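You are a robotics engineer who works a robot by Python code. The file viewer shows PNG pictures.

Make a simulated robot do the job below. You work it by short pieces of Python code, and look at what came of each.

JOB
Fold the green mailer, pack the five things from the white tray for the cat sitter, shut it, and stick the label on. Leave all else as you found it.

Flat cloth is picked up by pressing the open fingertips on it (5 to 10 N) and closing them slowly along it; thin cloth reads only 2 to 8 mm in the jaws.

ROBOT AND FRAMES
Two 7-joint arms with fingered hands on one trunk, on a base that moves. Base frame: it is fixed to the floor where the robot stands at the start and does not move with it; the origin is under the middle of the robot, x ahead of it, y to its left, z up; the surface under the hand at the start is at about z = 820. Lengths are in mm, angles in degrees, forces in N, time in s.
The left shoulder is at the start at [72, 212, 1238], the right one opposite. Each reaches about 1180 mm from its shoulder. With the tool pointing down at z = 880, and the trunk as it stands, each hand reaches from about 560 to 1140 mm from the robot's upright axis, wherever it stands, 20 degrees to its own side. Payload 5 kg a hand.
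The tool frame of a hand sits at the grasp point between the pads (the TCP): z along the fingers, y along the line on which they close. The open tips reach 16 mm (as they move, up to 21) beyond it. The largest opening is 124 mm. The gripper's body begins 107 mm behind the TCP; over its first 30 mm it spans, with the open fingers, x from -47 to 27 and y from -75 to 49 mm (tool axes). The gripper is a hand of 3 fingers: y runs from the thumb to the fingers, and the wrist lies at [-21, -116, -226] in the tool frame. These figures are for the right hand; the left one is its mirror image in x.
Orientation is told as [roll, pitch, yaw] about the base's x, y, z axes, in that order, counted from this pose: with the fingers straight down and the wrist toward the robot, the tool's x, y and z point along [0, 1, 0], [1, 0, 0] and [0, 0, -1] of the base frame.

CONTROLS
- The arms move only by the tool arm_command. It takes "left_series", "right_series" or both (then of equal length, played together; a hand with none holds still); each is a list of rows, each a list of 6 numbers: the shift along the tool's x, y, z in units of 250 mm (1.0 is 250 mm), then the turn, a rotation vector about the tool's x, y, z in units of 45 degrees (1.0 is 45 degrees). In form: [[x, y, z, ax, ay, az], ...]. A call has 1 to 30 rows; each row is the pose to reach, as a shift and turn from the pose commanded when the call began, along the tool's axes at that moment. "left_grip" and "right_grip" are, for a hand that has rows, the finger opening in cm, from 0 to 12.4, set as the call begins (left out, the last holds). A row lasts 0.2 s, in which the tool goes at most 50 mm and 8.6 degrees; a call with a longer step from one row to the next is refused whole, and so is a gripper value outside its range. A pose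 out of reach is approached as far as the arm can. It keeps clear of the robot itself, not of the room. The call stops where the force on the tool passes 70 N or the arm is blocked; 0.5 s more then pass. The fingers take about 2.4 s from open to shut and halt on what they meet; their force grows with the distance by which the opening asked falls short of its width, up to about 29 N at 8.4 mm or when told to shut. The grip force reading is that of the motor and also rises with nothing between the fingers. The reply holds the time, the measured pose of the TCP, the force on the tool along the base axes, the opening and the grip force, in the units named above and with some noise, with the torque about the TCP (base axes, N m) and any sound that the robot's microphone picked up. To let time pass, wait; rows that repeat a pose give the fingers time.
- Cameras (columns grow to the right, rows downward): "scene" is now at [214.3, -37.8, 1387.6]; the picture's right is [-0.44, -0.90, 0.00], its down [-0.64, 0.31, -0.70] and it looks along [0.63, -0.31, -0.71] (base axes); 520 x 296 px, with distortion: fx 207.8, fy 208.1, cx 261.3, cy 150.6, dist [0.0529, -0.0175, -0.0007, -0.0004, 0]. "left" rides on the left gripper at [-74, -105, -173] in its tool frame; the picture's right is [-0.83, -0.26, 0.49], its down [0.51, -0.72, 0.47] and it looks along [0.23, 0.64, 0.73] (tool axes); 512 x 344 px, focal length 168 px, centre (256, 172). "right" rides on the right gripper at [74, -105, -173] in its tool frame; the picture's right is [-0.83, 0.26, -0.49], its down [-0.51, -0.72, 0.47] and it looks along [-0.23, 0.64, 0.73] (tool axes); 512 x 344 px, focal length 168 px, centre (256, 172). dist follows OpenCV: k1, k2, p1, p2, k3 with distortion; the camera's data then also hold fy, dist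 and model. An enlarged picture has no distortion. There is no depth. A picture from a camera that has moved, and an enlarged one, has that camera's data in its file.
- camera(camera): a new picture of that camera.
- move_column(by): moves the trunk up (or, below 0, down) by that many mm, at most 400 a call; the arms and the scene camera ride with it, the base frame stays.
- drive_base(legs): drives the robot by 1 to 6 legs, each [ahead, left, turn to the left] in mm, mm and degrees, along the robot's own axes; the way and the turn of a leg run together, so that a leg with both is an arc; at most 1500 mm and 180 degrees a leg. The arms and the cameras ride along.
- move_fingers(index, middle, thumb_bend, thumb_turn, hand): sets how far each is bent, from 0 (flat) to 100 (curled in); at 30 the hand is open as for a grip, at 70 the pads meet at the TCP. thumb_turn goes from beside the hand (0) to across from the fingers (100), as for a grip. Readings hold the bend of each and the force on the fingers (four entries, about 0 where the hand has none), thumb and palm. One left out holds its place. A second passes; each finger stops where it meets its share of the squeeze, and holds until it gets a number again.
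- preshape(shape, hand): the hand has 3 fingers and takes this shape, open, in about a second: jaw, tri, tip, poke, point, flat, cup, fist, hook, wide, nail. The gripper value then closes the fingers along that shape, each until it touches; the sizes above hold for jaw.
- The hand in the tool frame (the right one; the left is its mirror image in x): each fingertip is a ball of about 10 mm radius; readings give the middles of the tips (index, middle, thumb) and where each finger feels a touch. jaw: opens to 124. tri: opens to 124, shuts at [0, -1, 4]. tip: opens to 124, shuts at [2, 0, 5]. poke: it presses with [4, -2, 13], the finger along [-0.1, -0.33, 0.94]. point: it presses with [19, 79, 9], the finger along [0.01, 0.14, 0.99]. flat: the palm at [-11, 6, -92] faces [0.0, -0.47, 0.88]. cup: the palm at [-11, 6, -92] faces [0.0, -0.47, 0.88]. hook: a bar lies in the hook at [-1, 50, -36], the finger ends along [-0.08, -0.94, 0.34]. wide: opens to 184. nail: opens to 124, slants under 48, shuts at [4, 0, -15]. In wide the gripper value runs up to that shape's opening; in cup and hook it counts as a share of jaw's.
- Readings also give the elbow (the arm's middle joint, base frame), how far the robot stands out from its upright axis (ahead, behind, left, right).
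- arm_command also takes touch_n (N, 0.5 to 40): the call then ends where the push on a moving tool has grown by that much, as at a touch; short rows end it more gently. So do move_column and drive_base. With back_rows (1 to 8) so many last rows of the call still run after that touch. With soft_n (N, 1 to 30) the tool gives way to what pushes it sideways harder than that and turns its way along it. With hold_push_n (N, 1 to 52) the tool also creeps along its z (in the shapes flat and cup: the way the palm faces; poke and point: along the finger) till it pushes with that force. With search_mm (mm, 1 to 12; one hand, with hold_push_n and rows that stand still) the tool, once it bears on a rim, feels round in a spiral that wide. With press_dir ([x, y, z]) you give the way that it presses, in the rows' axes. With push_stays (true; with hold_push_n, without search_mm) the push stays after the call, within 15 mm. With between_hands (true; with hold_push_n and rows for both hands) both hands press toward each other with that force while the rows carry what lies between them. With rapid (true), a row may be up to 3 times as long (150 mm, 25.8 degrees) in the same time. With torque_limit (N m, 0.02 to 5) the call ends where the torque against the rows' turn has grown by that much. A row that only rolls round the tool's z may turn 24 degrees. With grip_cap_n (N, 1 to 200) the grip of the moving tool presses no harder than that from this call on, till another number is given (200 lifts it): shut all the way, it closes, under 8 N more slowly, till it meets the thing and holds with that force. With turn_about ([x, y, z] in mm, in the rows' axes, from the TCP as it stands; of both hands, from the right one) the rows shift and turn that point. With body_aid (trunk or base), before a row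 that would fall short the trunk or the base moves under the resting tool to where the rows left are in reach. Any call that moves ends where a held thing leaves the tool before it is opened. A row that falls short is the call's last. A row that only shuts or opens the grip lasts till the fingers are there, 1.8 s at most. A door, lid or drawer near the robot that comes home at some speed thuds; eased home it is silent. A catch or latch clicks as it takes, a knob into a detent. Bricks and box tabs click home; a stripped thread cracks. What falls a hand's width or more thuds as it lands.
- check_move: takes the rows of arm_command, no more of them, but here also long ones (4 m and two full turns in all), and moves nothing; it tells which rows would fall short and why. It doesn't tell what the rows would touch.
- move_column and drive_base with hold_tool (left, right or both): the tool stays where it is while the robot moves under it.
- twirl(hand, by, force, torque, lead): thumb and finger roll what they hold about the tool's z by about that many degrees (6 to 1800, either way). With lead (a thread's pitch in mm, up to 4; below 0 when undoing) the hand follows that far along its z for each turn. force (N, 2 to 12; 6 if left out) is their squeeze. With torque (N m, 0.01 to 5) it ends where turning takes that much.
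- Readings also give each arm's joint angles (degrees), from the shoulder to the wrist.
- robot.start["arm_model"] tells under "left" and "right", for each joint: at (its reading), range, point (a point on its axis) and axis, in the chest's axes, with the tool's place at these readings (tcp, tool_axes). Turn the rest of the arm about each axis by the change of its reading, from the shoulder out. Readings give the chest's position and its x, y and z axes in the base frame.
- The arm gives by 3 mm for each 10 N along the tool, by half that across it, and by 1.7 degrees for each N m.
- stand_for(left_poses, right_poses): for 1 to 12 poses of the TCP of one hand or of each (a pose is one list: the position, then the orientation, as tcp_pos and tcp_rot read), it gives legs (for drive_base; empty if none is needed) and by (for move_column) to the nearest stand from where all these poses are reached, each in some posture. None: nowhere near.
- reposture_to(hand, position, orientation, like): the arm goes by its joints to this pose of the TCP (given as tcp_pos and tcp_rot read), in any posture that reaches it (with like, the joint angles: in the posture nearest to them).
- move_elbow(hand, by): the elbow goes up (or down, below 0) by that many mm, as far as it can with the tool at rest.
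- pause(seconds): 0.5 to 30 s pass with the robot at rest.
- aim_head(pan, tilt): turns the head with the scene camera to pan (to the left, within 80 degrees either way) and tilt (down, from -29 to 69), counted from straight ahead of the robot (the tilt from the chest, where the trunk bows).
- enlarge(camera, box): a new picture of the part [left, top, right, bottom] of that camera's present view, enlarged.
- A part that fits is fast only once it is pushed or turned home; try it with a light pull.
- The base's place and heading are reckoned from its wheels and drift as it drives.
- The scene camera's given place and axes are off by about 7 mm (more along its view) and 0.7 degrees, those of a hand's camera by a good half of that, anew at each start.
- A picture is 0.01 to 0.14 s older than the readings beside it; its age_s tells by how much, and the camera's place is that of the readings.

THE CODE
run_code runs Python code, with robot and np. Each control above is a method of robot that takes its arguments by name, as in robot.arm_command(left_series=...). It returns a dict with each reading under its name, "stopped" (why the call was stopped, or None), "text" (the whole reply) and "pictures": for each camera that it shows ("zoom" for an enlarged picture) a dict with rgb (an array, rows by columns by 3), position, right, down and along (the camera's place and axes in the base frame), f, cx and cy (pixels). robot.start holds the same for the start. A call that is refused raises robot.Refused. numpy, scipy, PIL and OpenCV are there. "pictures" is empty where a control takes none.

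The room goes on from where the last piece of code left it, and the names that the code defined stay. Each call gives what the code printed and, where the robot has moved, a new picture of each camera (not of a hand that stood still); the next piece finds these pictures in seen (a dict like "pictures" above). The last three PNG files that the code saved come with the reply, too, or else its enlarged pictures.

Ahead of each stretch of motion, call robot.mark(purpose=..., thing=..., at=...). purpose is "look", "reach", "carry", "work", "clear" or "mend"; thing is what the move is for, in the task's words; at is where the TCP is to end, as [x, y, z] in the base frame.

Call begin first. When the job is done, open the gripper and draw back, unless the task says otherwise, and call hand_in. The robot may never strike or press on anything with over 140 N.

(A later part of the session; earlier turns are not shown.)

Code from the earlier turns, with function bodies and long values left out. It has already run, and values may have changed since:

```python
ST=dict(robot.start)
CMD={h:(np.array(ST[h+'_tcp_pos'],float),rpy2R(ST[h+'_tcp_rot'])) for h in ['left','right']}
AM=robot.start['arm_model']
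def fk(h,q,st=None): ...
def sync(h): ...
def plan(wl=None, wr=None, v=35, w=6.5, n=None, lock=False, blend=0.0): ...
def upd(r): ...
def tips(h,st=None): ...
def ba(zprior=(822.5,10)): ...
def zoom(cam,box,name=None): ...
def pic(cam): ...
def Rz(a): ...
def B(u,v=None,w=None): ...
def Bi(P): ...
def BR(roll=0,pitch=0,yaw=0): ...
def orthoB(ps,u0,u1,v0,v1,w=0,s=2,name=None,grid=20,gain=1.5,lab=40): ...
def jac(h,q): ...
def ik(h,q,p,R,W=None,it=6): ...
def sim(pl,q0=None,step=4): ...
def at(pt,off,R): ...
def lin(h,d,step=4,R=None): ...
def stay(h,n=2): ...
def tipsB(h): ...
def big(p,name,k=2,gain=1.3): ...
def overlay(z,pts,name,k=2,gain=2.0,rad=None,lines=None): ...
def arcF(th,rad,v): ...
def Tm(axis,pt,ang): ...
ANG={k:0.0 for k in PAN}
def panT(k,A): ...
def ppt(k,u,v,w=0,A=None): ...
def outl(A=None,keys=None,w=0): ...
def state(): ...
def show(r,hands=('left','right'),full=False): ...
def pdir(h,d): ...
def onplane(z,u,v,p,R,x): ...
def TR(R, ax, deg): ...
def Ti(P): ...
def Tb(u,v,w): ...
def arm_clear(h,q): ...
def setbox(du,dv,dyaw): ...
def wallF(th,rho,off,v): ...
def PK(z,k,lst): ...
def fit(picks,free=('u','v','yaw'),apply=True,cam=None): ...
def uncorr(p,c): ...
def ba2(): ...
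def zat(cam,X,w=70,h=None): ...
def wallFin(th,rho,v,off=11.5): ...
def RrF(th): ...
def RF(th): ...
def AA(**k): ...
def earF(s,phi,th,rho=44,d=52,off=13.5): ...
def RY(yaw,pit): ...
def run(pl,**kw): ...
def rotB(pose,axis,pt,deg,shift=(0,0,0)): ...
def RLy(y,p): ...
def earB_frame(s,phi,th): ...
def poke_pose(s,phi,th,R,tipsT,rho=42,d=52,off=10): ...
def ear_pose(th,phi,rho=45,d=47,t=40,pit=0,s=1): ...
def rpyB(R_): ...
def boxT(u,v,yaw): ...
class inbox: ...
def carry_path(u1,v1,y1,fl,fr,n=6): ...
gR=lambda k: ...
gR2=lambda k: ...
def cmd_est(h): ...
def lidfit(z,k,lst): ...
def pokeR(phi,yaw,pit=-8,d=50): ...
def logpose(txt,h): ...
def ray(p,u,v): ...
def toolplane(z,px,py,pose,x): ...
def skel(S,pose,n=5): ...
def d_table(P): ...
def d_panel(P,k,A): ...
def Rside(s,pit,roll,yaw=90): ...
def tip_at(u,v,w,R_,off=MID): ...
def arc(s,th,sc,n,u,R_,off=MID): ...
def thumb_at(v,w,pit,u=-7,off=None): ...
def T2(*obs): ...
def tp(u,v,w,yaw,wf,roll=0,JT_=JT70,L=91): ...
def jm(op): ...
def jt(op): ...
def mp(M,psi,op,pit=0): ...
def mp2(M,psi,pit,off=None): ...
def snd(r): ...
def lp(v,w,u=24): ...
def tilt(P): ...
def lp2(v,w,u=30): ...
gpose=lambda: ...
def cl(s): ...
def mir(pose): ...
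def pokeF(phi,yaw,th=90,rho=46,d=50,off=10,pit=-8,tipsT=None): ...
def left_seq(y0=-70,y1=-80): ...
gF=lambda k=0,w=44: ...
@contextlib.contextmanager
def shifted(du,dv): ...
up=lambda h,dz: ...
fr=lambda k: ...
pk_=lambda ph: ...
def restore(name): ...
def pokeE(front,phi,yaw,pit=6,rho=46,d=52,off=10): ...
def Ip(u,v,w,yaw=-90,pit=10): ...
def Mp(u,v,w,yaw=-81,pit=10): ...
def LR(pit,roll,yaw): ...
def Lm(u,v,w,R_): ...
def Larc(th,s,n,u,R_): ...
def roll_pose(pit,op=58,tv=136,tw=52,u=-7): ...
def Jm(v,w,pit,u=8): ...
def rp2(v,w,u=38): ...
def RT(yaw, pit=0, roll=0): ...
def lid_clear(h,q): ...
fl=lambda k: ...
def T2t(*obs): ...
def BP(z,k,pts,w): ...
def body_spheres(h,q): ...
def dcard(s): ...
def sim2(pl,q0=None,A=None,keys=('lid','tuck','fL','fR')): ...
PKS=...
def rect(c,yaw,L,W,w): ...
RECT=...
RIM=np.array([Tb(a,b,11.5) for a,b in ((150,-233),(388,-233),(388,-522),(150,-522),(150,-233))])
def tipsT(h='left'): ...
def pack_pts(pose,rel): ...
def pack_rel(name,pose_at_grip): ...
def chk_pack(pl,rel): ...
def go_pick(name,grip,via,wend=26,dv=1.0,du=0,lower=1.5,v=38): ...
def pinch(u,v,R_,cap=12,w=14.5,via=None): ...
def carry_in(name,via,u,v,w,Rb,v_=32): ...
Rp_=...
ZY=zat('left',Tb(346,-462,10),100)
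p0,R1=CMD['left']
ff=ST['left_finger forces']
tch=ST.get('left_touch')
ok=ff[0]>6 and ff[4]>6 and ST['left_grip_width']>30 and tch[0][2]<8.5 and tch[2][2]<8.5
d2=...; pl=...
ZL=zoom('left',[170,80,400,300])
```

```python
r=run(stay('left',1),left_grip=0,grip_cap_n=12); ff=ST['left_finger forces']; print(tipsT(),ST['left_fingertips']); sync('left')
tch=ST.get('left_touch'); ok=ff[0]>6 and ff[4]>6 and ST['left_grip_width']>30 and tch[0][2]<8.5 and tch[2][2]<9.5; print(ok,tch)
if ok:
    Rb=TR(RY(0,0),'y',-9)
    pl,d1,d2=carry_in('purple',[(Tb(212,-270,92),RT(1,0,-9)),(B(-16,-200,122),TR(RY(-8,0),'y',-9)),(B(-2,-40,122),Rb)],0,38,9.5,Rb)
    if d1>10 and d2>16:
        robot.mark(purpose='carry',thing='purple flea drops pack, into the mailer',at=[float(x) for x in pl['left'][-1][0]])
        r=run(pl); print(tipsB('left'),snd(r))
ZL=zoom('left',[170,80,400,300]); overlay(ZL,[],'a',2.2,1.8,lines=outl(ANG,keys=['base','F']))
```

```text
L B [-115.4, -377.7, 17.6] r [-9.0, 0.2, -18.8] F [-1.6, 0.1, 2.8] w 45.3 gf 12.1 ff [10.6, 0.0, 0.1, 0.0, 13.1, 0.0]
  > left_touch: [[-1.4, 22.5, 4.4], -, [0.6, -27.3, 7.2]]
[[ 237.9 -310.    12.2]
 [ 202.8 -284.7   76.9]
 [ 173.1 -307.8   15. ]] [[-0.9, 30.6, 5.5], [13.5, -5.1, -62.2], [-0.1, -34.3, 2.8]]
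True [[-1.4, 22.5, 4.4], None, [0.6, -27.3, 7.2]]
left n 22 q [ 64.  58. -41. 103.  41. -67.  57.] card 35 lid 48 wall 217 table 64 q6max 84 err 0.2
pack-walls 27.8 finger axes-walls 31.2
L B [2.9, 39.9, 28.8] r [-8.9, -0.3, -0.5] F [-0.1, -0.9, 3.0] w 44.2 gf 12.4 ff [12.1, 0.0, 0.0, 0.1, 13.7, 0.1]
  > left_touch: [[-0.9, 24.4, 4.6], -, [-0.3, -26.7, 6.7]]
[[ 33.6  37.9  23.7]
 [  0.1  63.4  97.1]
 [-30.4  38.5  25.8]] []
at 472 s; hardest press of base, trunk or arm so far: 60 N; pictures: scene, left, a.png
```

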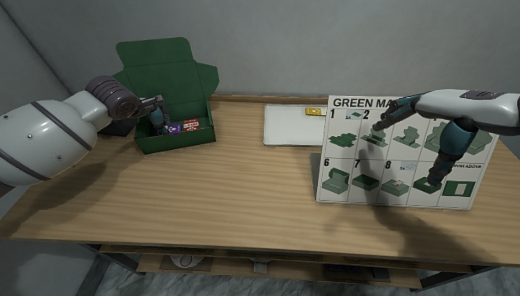

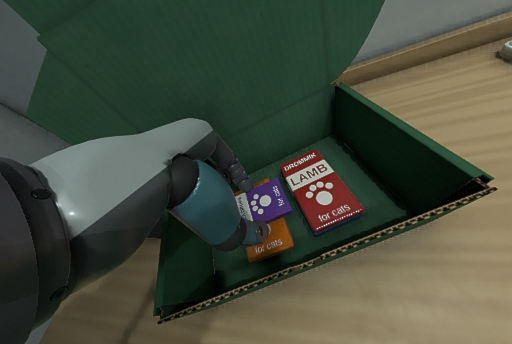

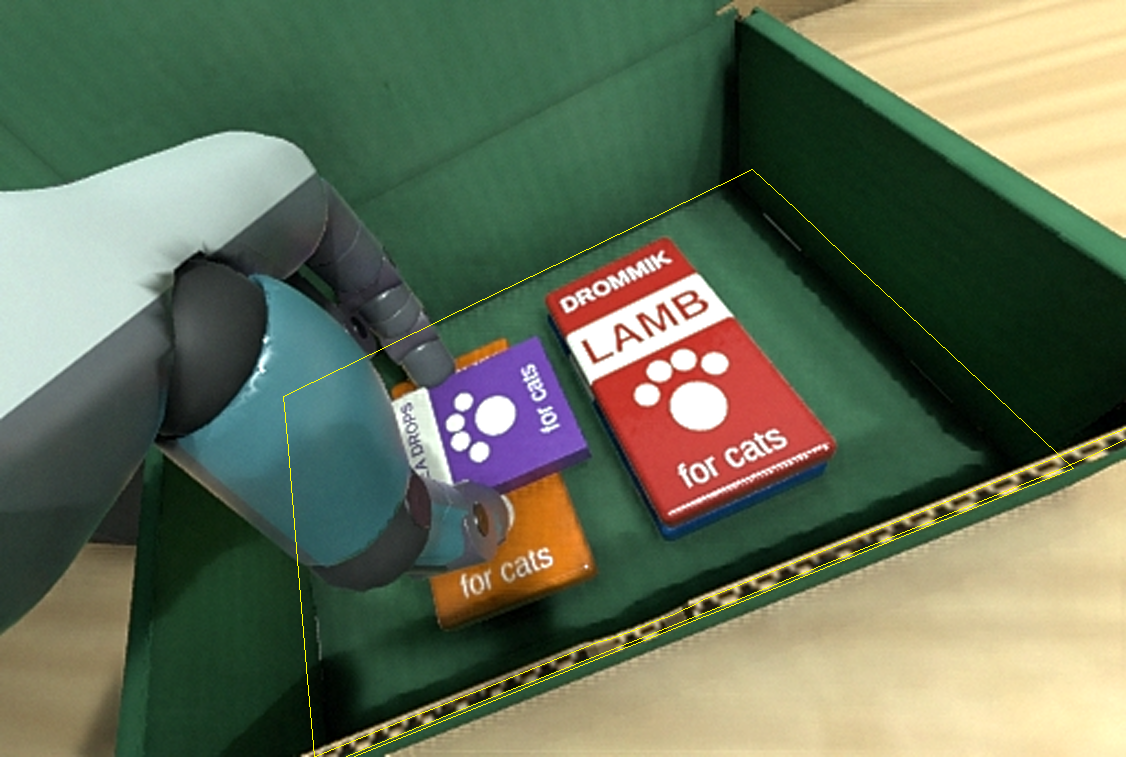

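```python
for yaw,roll in ((-2.3,0),(-2.3,-6),(-2.3,-11),(-8,-6)):
    PKS['yellow']=((344,-463.5),yaw,roll,43,10.4); print(yaw,roll,end=' ')
    pl,d2,Rp_=go_pick('yellow',4.9,[(B(0,25,122),TR(RY(-2,0),'y',-9)),(B(-20,-190,125),TR(RY(-12,0),'y',-12)),(Tb(325,-380,100),RT(-2,0,-14))],wend=28,dv=0,du=0,lower=-1.5)
print(AM['left']['axis'][5],[np.round(Ti(p_)) for p_ in fk('left',sim2(pl)['left'])[2][3:]])
```

```text
-2.3 0 left n 23 q [ 93.  -6. -64.  50.  26. -70.  51.] card -3 lid 46 wall 218 table 105 q6max 79 err 0.0
pack-walls 999 finger axes-walls 29.5
-2.3 -6 left n 23 q [ 91.  -3. -62.  54.  27. -67.  52.] card 13 lid 46 wall 218 table 103 q6max 79 err 0.0
pack-walls 999 finger axes-walls 29.5
-2.3 -11 left n 23 q [ 90.  -2. -59.  56.  29. -64.  53.] card 28 lid 46 wall 218 table 101 q6max 79 err 0.0
pack-walls 999 finger axes-walls 29.5
-8 -6 left n 23 q [ 91.  -2. -61.  54.  31. -65.  46.] card 23 lid 46 wall 218 table 103 q6max 79 err 0.0
pack-walls 999 finger axes-walls 29.5
left n 23 q [ 91.  -2. -61.  54.  31. -65.  46.] card 23 lid 46 wall 218 table 103 q6max 79 err 0.0
[-0.194, -0.8944, -0.4031] [array([-82., -95., 226.]), array([  35., -182.,  219.]), array([ 236., -403.,  250.]), array([ 268., -412.,  206.])]
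at 472 s; hardest press of base, trunk or arm so far: 60 N; pictures: none, as the robot has not moved
```

```python
PKS['yellow']=((344,-463),-3.5,-11,43,10.4)
pl,d2,Rp_=go_pick('yellow',4.9,[(B(0,25,122),TR(RY(-2,0),'y',-9)),(B(-20,-190,125),TR(RY(-12,0),'y',-12)),(Tb(325,-380,100),RT(-3,0,-14))],wend=29,dv=0,du=0,lower=-1.5)
if d2>16:
    robot.mark(purpose='reach',thing='yellow treat sticks in the white tray',at=[float(x) for x in Tb(340,-463,17)])
    r=run(pl,goon=True,left_grip=5.3); print(tipsT(),snd(r))
    ZL=zoom('left',[200,110,350,270]); overlay(ZL,[],'a',2.2,1.2,lines=[RECT['yellow'],RIM])
    zs_=zoom('scene',[270,60,370,130]); overlay(zs_,[],'b',2.2,1.3,lines=[RECT['yellow'],RIM])
```

```text
left n 23 q [ 90.  -1. -59.  56.  30. -64.  51.] card 30 lid 46 wall 218 table 102 q6max 79 err 0.0
pack-walls 999 finger axes-walls 29.5
L B [-33.8, -567.3, 28.9] r [-11.2, 0.1, -21.5] F [0.1, -0.7, 0.0] w 53.8 gf 0.0 ff [0.0, 0.0, 0.0, 0.1, 0.1, 0.1]
[[ 379.6 -467.3   23.7]
 [ 340.1 -438.1   82.2]
 [ 305.9 -461.7   25.8]] []
at 477 s; hardest press of base, trunk or arm so far: 60 N; pictures: scene, left, a.png, b.png
```

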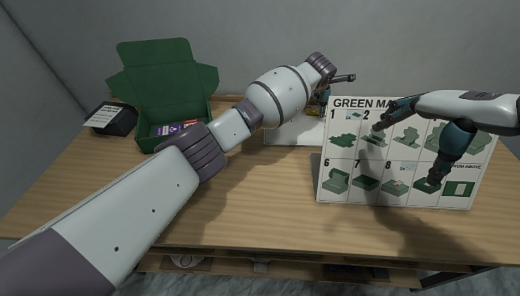

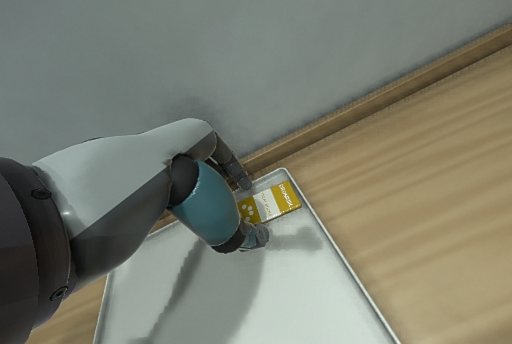

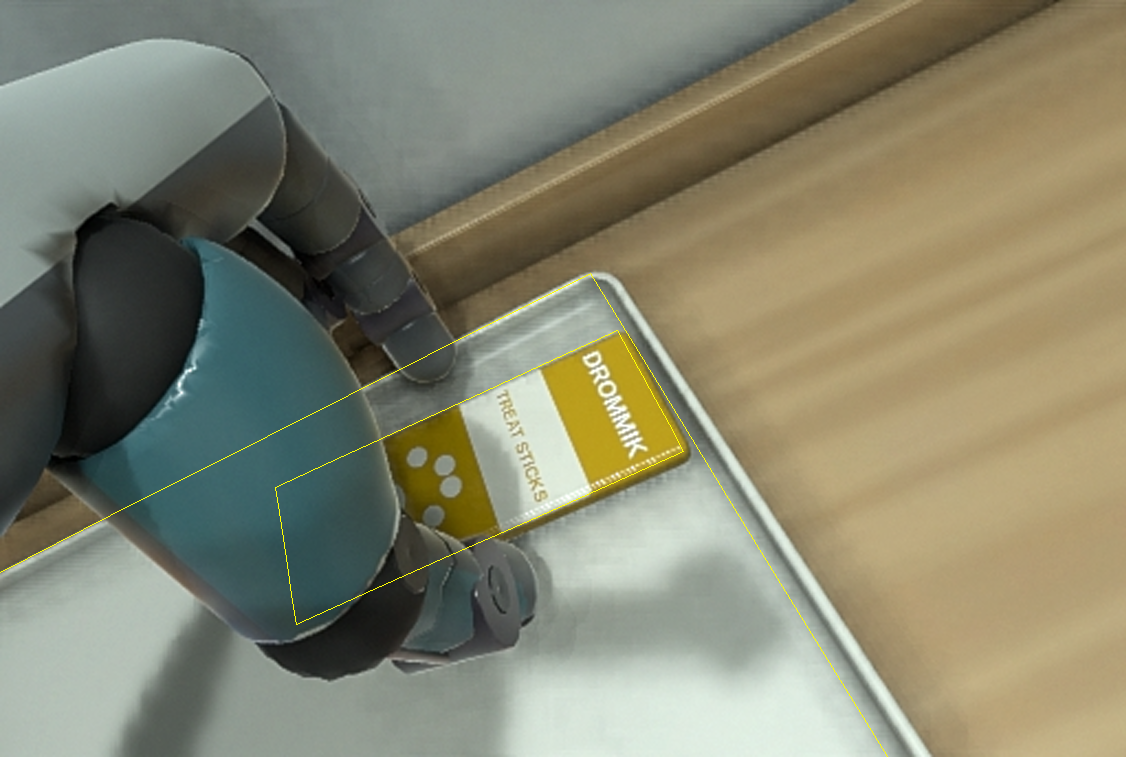

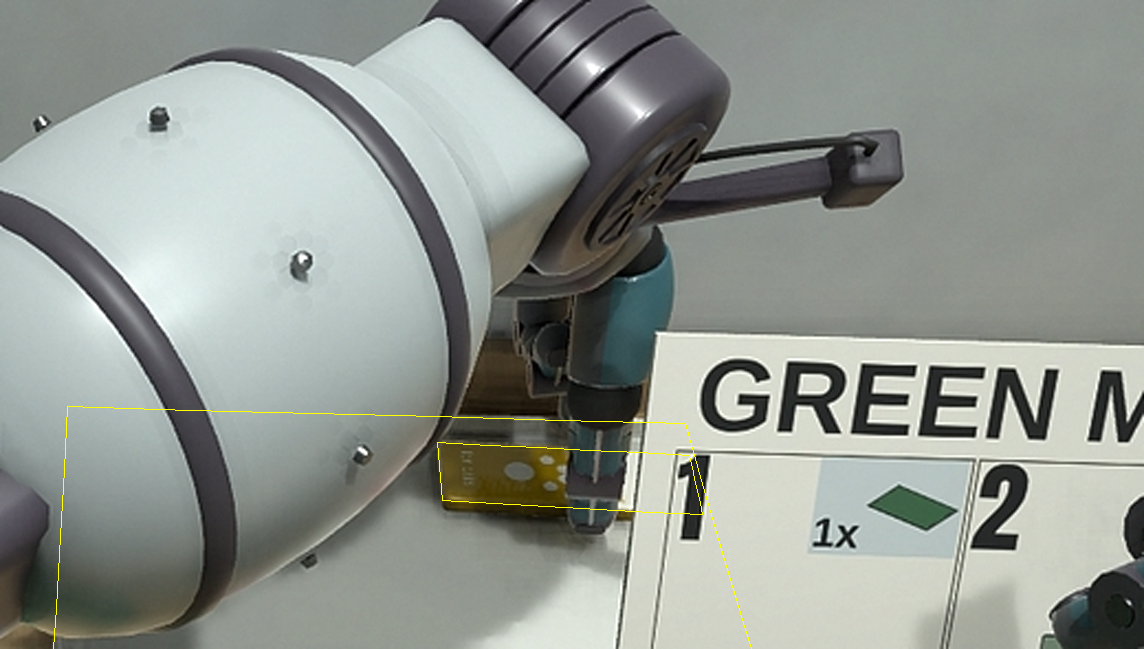

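```python
sync('left'); pl=plan([(Tb(340.8,-462,23),Rp_),(Tb(337.5,-462,20.5),Rp_),(Tb(336.5,-462,14.5),Rp_)],None,v=3.2)
r=run(pl,touch_n=3.5); print(tipsT())
if tipsT()[0,2]<16.5:
    r=run(stay('left',1),left_grip=0,grip_cap_n=10); print(tipsT(),ST['left_fingertips']); sync('left')
ZL=zoom('left',[210,150,320,260]); overlay(ZL,[],'a',2.2,1.3,lines=[RECT['yellow'],RIM])
```

```text
STOPPED: stopped in row 6 (left hand): the force on the tool changed by as much as was asked; the commanded pose now lies on the row's line, as far along as the tool got
L B [-38.8, -563.8, 17.8] r [-10.9, 0.1, -21.2] F [-0.4, -0.2, 0.5] w 53.5 gf 0.0 ff [0.1, 0.0, 0.0, 0.0, 0.2, 0.0]
[[ 373.7 -465.3   12.6]
 [ 334.1 -436.6   71.2]
 [ 300.  -460.1   14.7]]
L B [-38.5, -563.9, 18.1] r [-10.9, 0.0, -21.2] F [-0.2, 0.5, 2.4] w 38.5 gf 4.9 ff [5.2, 0.0, 0.0, 0.0, 5.7, 0.1]
  > left_touch: [[-1.1, 21.6, 8.3], -, [0.6, -23.0, 8.4]]
[[ 365.7 -465.1   13.6]
 [ 335.4 -438.1   78.1]
 [ 306.8 -459.7   15.3]] [[-1.2, 28.2, 4.8], [11.4, -3.6, -63.3], [0.5, -30.9, 2.8]]
at 480 s; hardest press of base, trunk or arm so far: 60 N; pictures: scene, left, a.png
```

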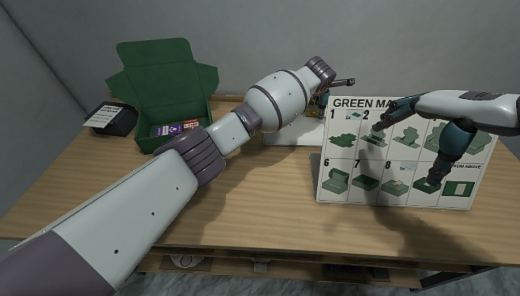

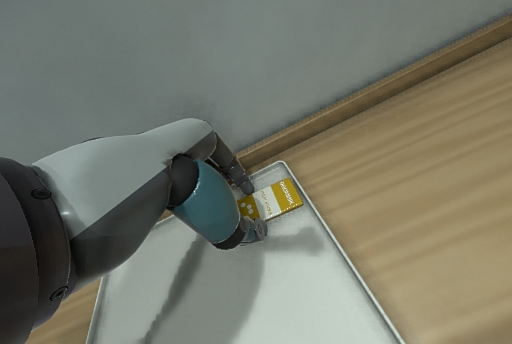

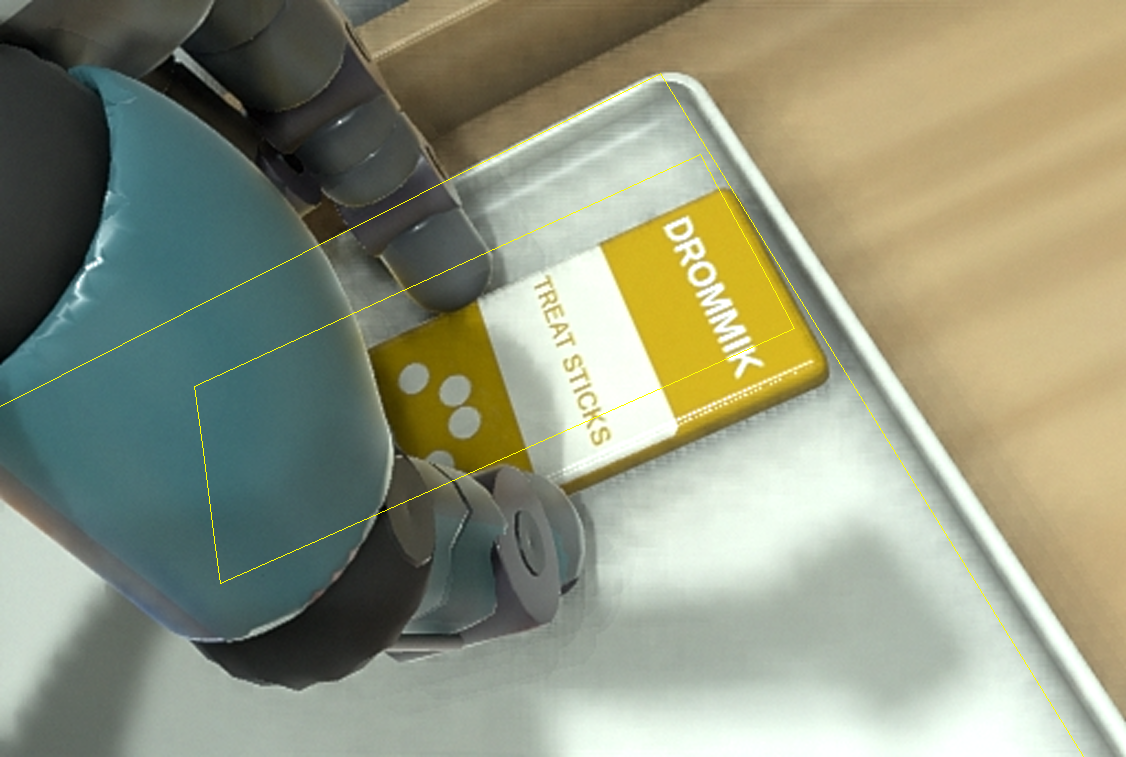

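```python
sync('left'); p0,R1=CMD['left']; PY=(p0.copy(),R1.copy())
RECT['yellow']=rect((337,-463.5),-2.3,43,118,10.4)
robot.mark(purpose='carry',thing='yellow treat sticks, into the mailer',at=[float(x) for x in B(0,0,38)])
dv=Tb(0,1,0)-Tb(0,0,0)
r=run({'left':[(p0+np.array([0,0,d])+dv*e,R1) for d,e in ((-1.5,0),(1,0.5),(5,2),(12,4),(22,7))]},left_grip=0,grip_cap_n=10); print(ST['left_fingertips'],tipsT())
ZL=zoom('left',[210,150,320,260]); big(ZL,'a',2.2,1.3)
zs_=zoom('scene',[295,90,345,125]); big(zs_,'b',2.2,1.5)
```

```text
STOPPED: stopped in row 5 (left hand): the held thing left the tool; the commanded pose is now the measured one
L B [-37.4, -562.4, 29.0] r [-10.9, 0.1, -21.2] F [-0.7, -0.2, 0.3] w 22.7 gf 0.1 ff [0.0, 0.0, 0.0, 0.0, 0.0, 0.0]
[[-2.2, 20.6, 5.3], [11.8, -4.0, -57.4], [-0.4, -22.5, 4.1]] [[ 358.7 -464.    24.2]
 [ 335.7 -437.1   83.1]
 [ 315.8 -459.6   25.1]]
at 482 s; hardest press of base, trunk or arm so far: 60 N; pictures: scene, left, a.png, b.png
```

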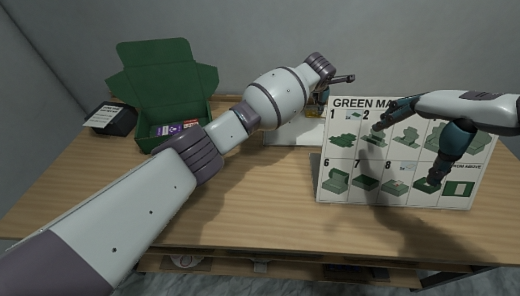

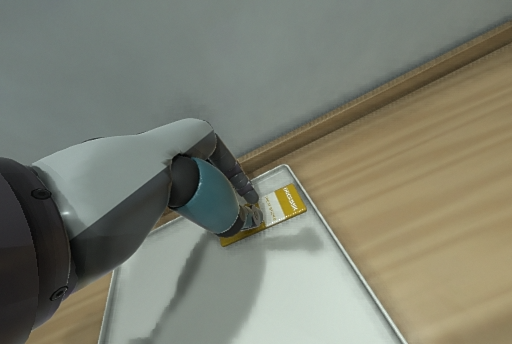

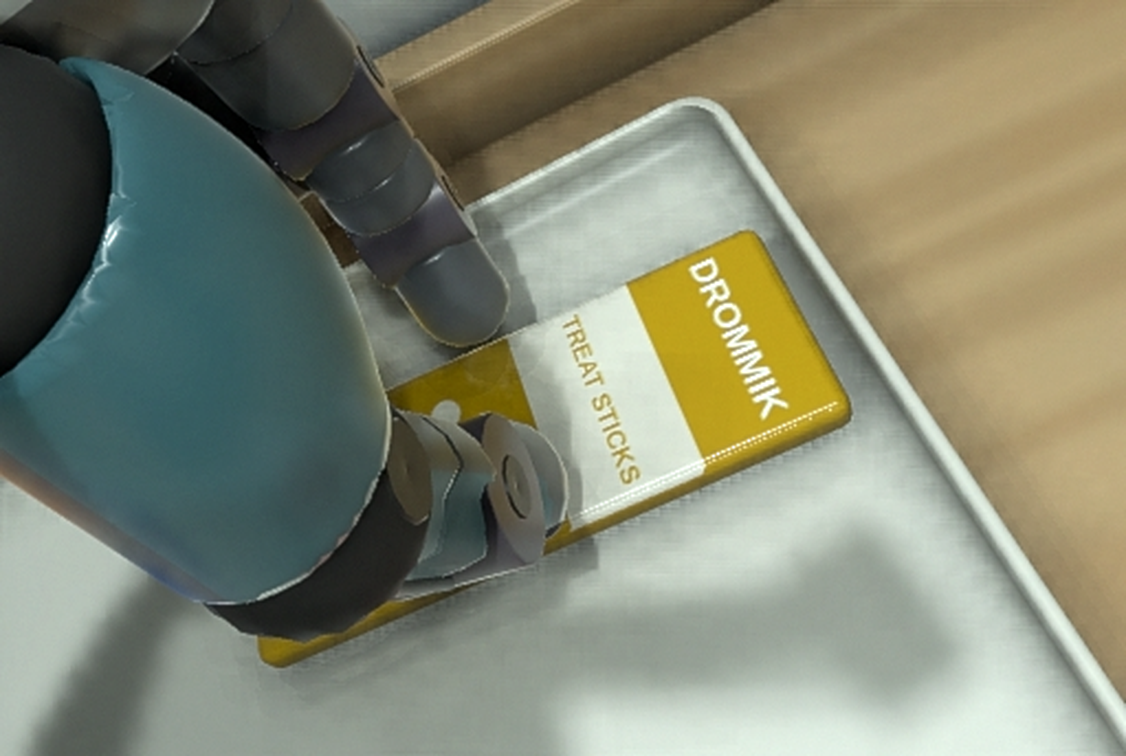

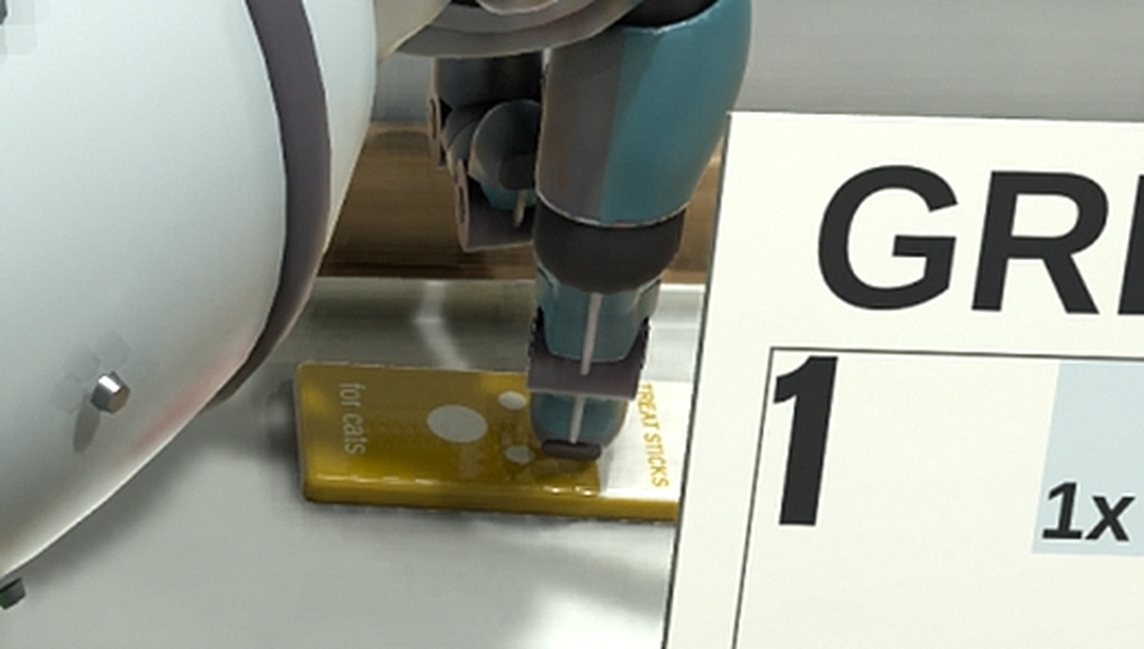

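```python
print('pack',BP(ZL,2.2,[(750,230),(850,408),(262,645)],10.4).tolist(),BP(zs_,2.2,[(297,363),(304,480),(670,495)],10.4).tolist())
sync('left'); Rn=RT(-4,0,-4.5)
pl=plan([(Tb(322,-457,48),Rn)],None,v=12,w=3); sim2(pl); sim2({'left':[(Tb(337,-460,2),Rn)]})
robot.mark(purpose='mend',thing='yellow treat sticks: grip anew with the nails',at=[float(x) for x in Tb(337,-460,5)])
r=run(pl,goon=True,left_grip=6.0)
r=upd(robot.preshape(shape='nail',hand='left')); sync('left'); print(ST['left_fingertips'],ST['left_grip_width'])
r=run(plan([(Tb(337,-460,38),Rn)],None,n=8),left_grip=4.9,hold=1); print(ST['left_fingertips'],ST['left_grip_width'],tipsT())
ZL=zoom('left',[210,150,320,260]); overlay(ZL,[],'a',2.2,1.3,lines=[RECT['yellow']])
zs_=zoom('scene',[270,60,370,130]); overlay(zs_,[],'b',2.2,1.3,lines=[RECT['yellow']])
```

```text
pack [[352.4, -519.2], [310.3, -517.8], [318.5, -400.6]] [[357.2, -404.4], [314.7, -402.0], [313.1, -482.9]]
left n 3 q [ 91.  -1. -61.  61.  27. -72.  52.] card 11 lid 237 wall 653 table 110 q6max 71 err 0.3
left n 1 q [ 90.  -3. -62.  53.  26. -66.  50.] card 17 lid 246 wall 673 table 78 q6max 65 err 0.0
L B [-51.2, -554.2, 49.0] r [-4.8, -0.1, -21.6] F [-0.1, -1.2, -0.4] w 53.6 gf 0.0 ff [0.1, 0.0, 0.0, 0.0, 0.1, 0.0]
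[[0.2, 71.4, 3.3], [11.8, -4.0, -57.4], [-0.3, -71.1, 2.2]] 116.7
L B [-39.1, -560.5, 38.4] r [-4.3, 0.1, -22.1] F [-1.4, 0.2, -0.1] w 48.0 gf 0.0 ff [0.1, 0.1, 0.0, 0.0, 0.0, 0.0]
[[-3.2, 29.5, -10.6], [11.9, -4.1, -63.0], [-3.3, -28.2, -16.0]] 48.0 [[ 365.4 -463.    49.2]
 [ 333.3 -441.6  100.3]
 [ 307.9 -458.4   54.7]]
at 487 s; hardest press of base, trunk or arm so far: 60 N; pictures: scene, left, a.png, b.png
```

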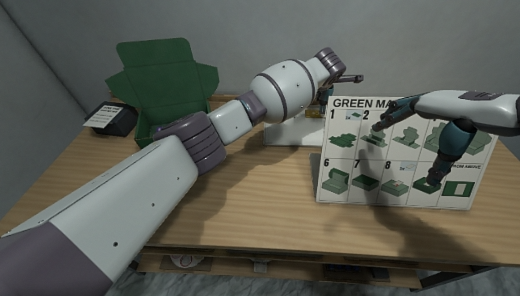

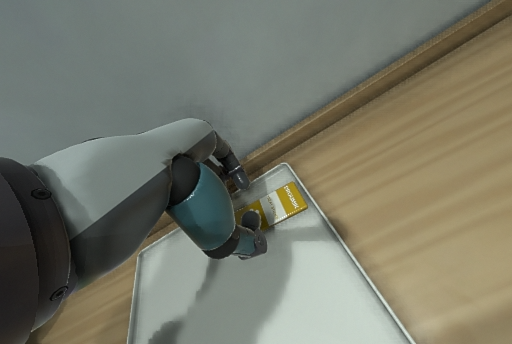

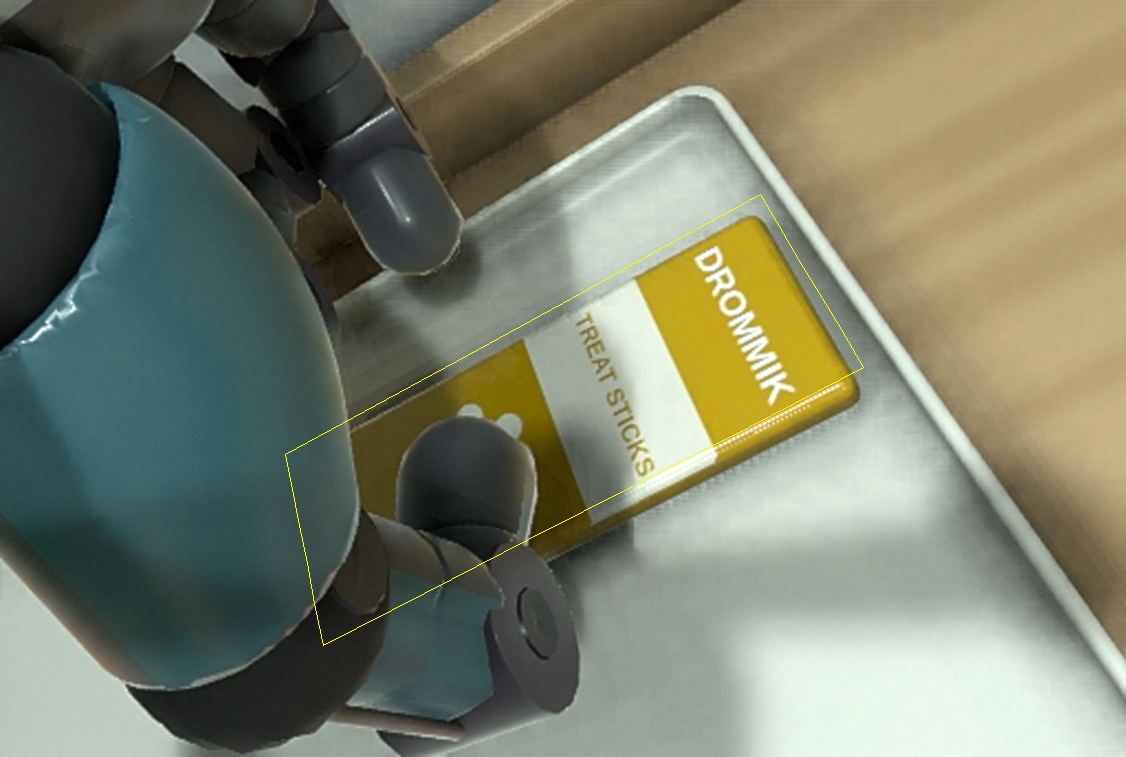

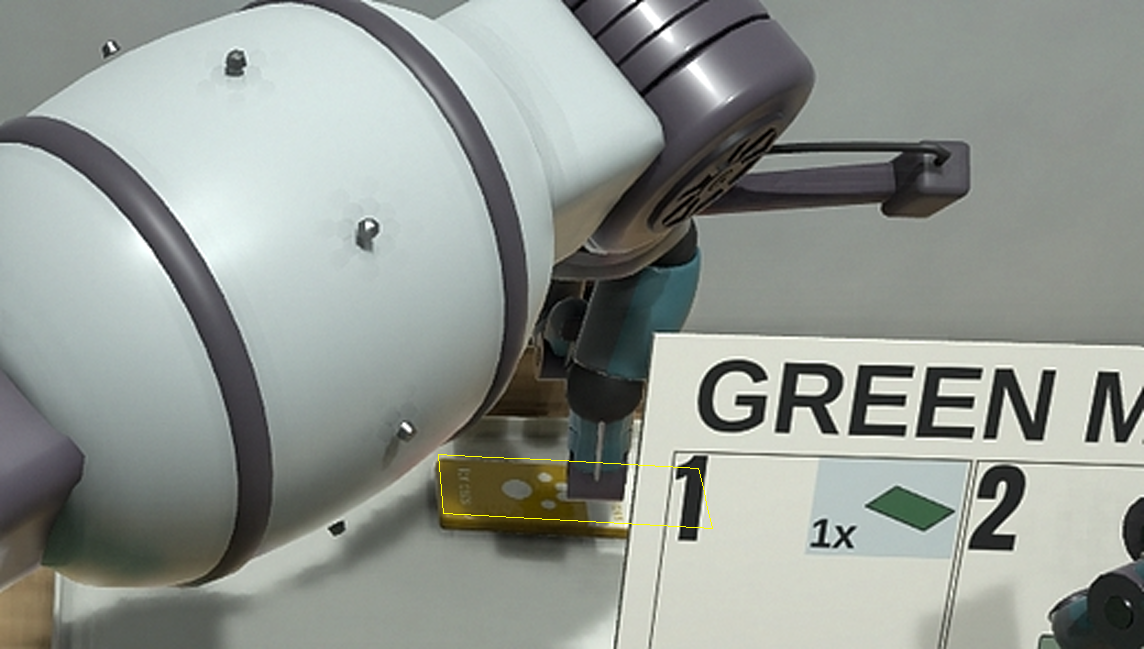

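```python
RECT['yellow']=rect((333.7,-460.9),-2.3,43,117,10.4)
Rn=RT(-8.5,-4,-5); offN=np.array([-3.0,0.65,-12.5])
def npose(w,u=333.7,v=-459.5): return (at(Tb(u,v,w),offN,Rn),Rn)
sync('left'); pl=plan([npose(24)],None,n=4); sim2(pl); sim2({'left':[npose(12)]})
r=run(pl,left_grip=5.4,hold=2); print(ST['left_fingertips'],ST['left_grip_width'],tipsT())
ZL=zoom('left',[210,150,320,260]); overlay(ZL,[],'a',2.2,1.3,lines=[RECT['yellow']])
zs_=zoom('scene',[270,60,370,130]); overlay(zs_,[],'b',2.2,1.3,lines=[RECT['yellow']])
```

```text
left n 4 q [ 90.   1. -66.  59.  28. -62.  51.] card 17 lid 237 wall 641 table 87 q6max 66 err 0.2
left n 1 q [ 90.   1. -67.  58.  28. -61.  51.] card 30 lid 237 wall 643 table 75 q6max 60 err 0.0
L B [-41.0, -559.9, 9.9] r [-5.0, -3.9, -26.5] F [0.0, -0.1, 0.3] w 53.9 gf 0.0 ff [0.0, 0.1, 0.1, 0.1, 0.1, 0.1]
[[-1.8, 37.4, -10.4], [11.7, -4.0, -57.1], [-1.5, -38.6, -11.4]] 53.9 [[ 370.2 -464.8   22.9]
 [ 328.9 -440.8   65.4]
 [ 295.2 -453.1   18.7]]
at 488 s; hardest press of base, trunk or arm so far: 60 N; pictures: scene, left, a.png, b.png
```

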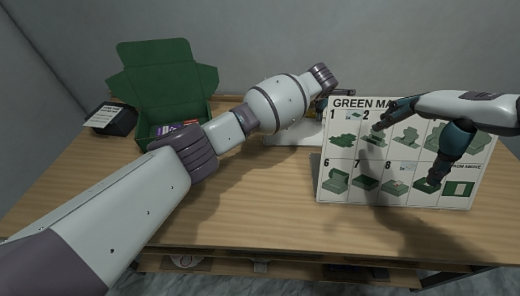

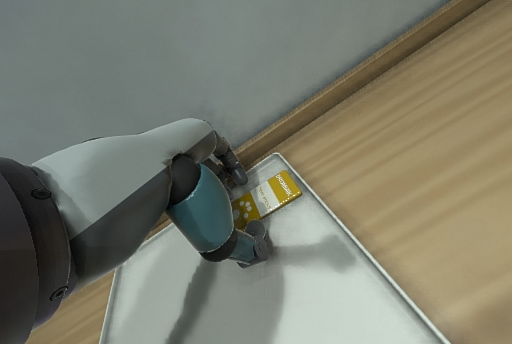

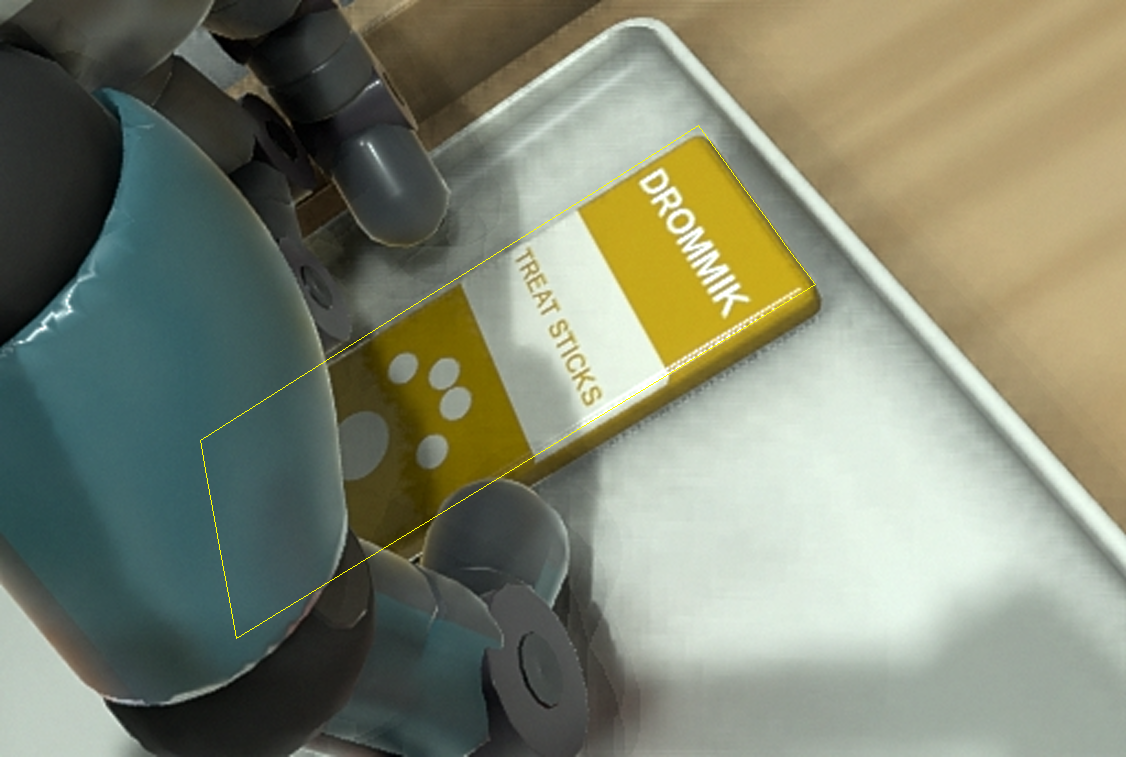

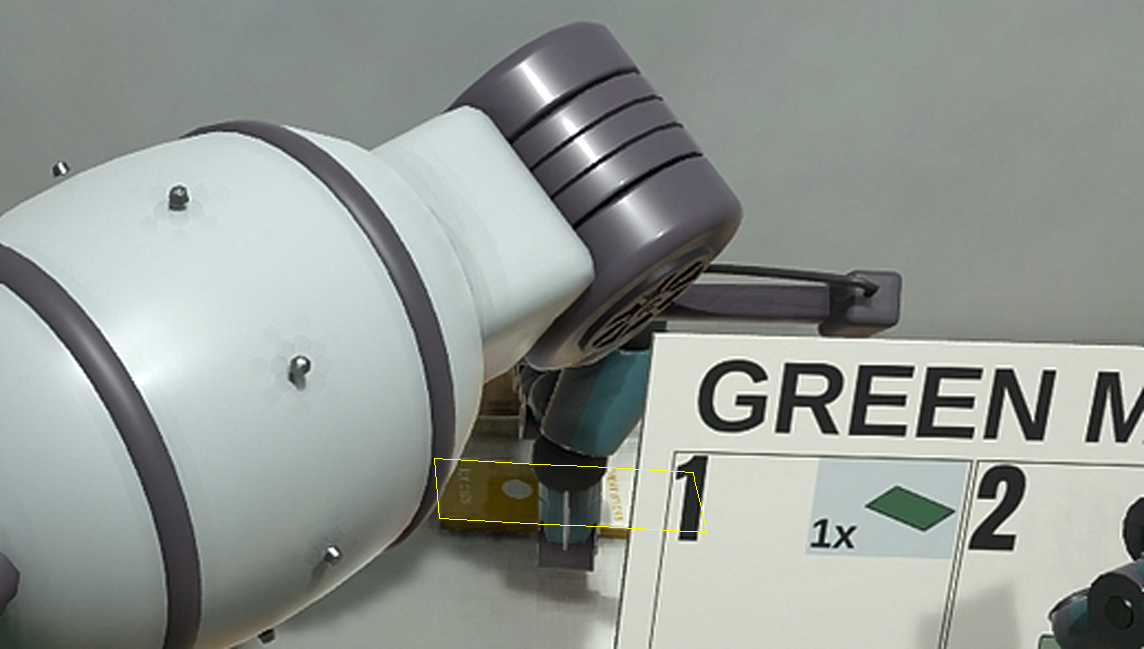

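```python
sync('left'); r=run({'left':[npose(22.5)]*3},left_grip=5.05); print(ST['left_fingertips'],ST['left_grip_width'],tipsT())
t=tipsT(); sep=np.linalg.norm(t[0]-t[2]); print(sep)
if sep>61:
    sync('left'); mid=(t[0]+t[2])/2; d=Tb(333.3,-459.5,8)-Tb(*mid)
    pl=plan([(CMD['left'][0]+d*[1,1,0.3],Rn),(CMD['left'][0]+d,Rn)],None,v=3); r=run(pl,touch_n=4); print(tipsT(),ST['left_fingertips'])
ZL=zoom('left',[210,150,320,260]); overlay(ZL,[],'a',2.2,1.3,lines=[RECT['yellow']])
```

```text
L B [-41.1, -559.8, 9.9] r [-5.0, -3.9, -26.5] F [-0.5, 0.5, 1.0] w 50.5 gf 0.1 ff [0.0, 0.0, 0.0, 0.0, 0.0, 0.1]
[[-2.8, 31.3, -11.6], [13.1, -4.3, -59.7], [-2.5, -31.5, -14.0]] 50.5 [[ 363.8 -464.6   23.8]
 [ 328.6 -439.    67.8]
 [ 301.8 -454.7   21.9]]
62.81417037579976
STOPPED: stopped in row 5 (left hand): the force on the tool changed by as much as was asked; the commanded pose now lies on the row's line, as far along as the tool got
L B [-41.2, -560.7, 1.7] r [-4.7, -4.4, -26.4] F [-0.2, 0.7, 1.8] w 50.2 gf 0.1 ff [0.0, 0.1, 0.0, 0.1, 2.8, 0.0]
  > left_touch: [-, -, [2.6, -29.8, -3.0]]
[[ 367.1 -465.6   17.4]
 [ 328.6 -440.1   56.8]
 [ 297.4 -455.3   12.9]] [[-2.5, 34.7, -12.9], [13.5, -4.0, -56.9], [-2.7, -35.9, -13.8]]
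at 491 s; hardest press of base, trunk or arm so far: 60 N; pictures: scene, left, a.png
```

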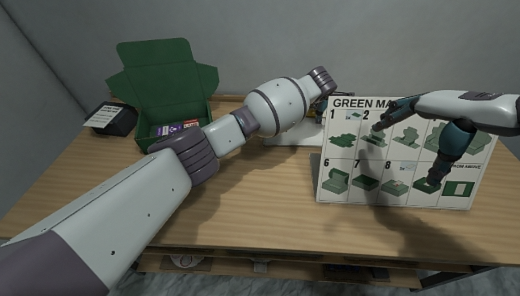

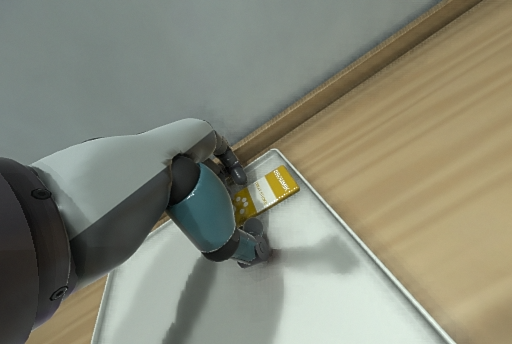

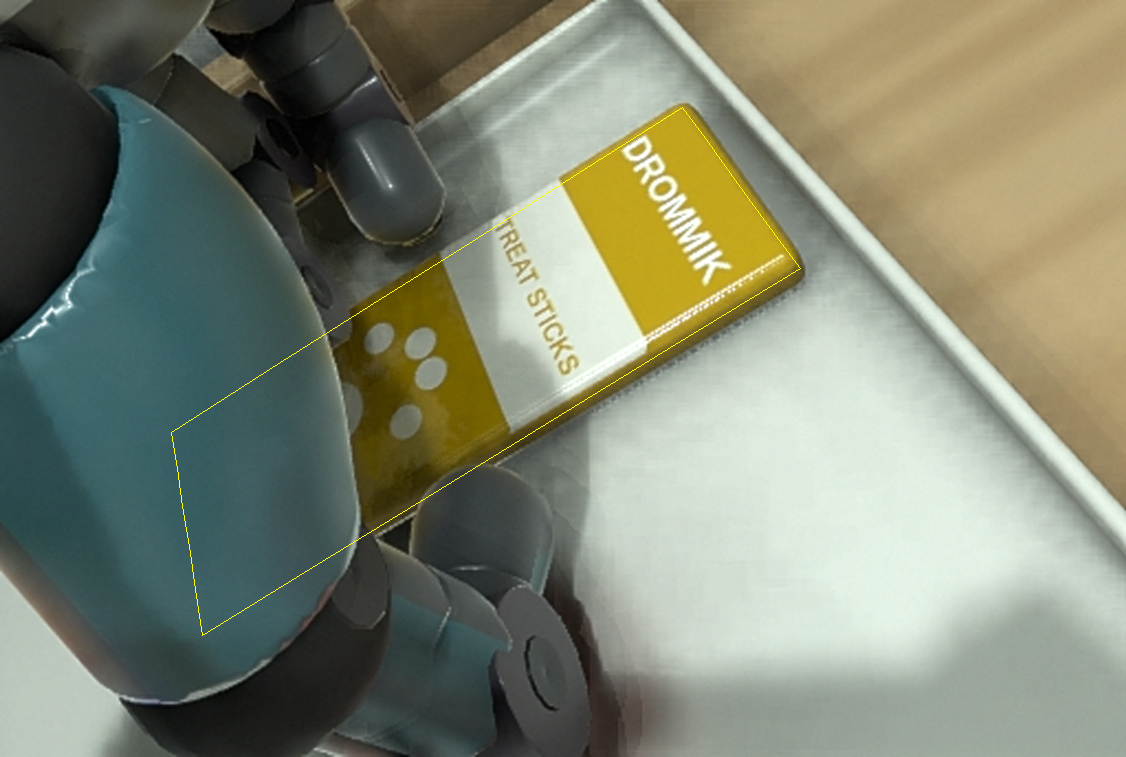

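```python
sync('left'); th=tips('left')[2]; tt=np.array(ST['left_fingertips'][2])
rows=[(at(th-[0,0,0.5],tt,RT(-8.5,p_,-4.5)),RT(-8.5,p_,-4.5)) for p_ in (-3,-1.7,-0.4,-0.4,-0.4)]
r=run({'left':rows},hold_push_n=4); print(tipsT(),ST['left_fingertips'])
if tipsT()[0,2]<14.5:
    r=run(stay('left',7),left_grip=0,grip_cap_n=6,hold_push_n=4); print(tipsT(),ST['left_fingertips'])
ZL=zoom('left',[210,150,320,260]); overlay(ZL,[],'a',2.2,1.3,lines=[RECT['yellow']])
```

```text
L B [-42.6, -560.0, -0.5] r [-4.8, -0.4, -26.3] F [-0.4, 1.0, 3.2] w 50.2 gf 0.1 ff [2.0, 0.0, 0.0, 0.1, 1.1, 0.0]
  > left_touch: [[-1.7, 52.7, -11.7], -, [2.8, -30.1, -2.9]]
[[ 366.7 -465.4   12.8]
 [ 331.  -440.3   55. ]
 [ 295.7 -454.5   13.4]] [[-2.5, 34.7, -12.9], [13.5, -4.0, -56.9], [-2.2, -37.1, -14.0]]
L B [-41.6, -559.5, -0.1] r [-4.9, -0.7, -26.4] F [-1.5, 0.7, 3.7] w 38.7 gf 5.0 ff [6.5, 0.0, 0.0, 0.0, 5.1, 0.0]
  > left_touch: [[-4.2, 21.9, -11.3], -, [0.5, -22.3, -9.6]]
[[ 361.5 -465.2   15.2]
 [ 330.4 -439.3   63. ]
 [ 303.  -455.1   15.5]] [[-4.1, 29.0, -14.7], [12.8, -5.0, -64.5], [-2.8, -30.3, -15.8]]
at 494 s; hardest press of base, trunk or arm so far: 60 N; pictures: scene, left, a.png
```

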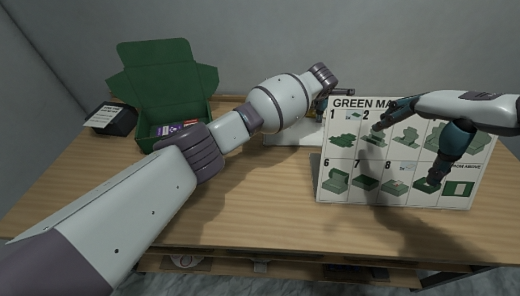

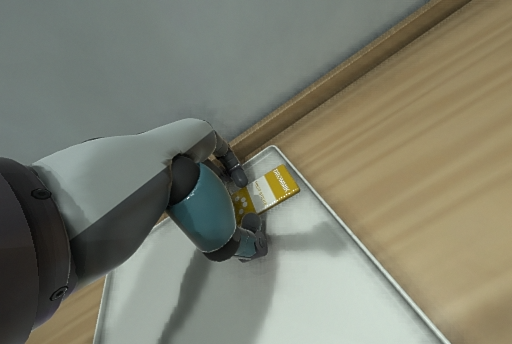

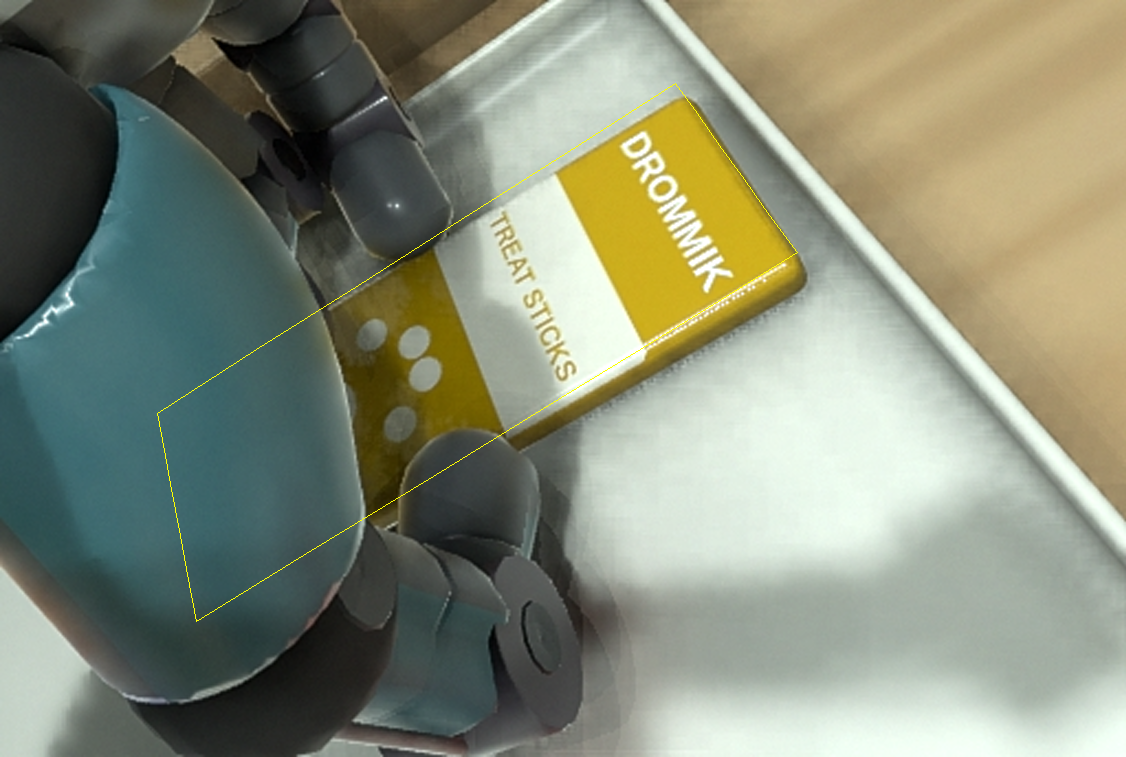

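```python
r=run(stay('left',8),grip_cap_n=3,left_grip=0,hold_push_n=14); print(tipsT(),ST['left_fingertips'])
ZL=zoom('left',[210,150,320,260]); overlay(ZL,[],'a',2.2,1.3,lines=[RECT['yellow']])
```

```text
L B [-42.1, -560.0, -2.5] r [-5.1, -1.3, -26.2] F [-3.3, 3.3, 14.7] w 39.6 gf 3.0 ff [15.1, 0.1, 0.1, 0.1, 6.2, 0.1]
  > left_touch: [[-0.6, 52.5, -13.8], -, [0.0, -22.4, -11.5]]
[[ 361.  -465.7   13.2]
 [ 330.3 -439.8   60.4]
 [ 302.5 -455.8   12.8]] [[-4.1, 29.0, -14.7], [12.8, -4.1, -64.4], [-2.8, -30.3, -15.8]]
at 496 s; hardest press of base, trunk or arm so far: 60 N; pictures: scene, a.png
```

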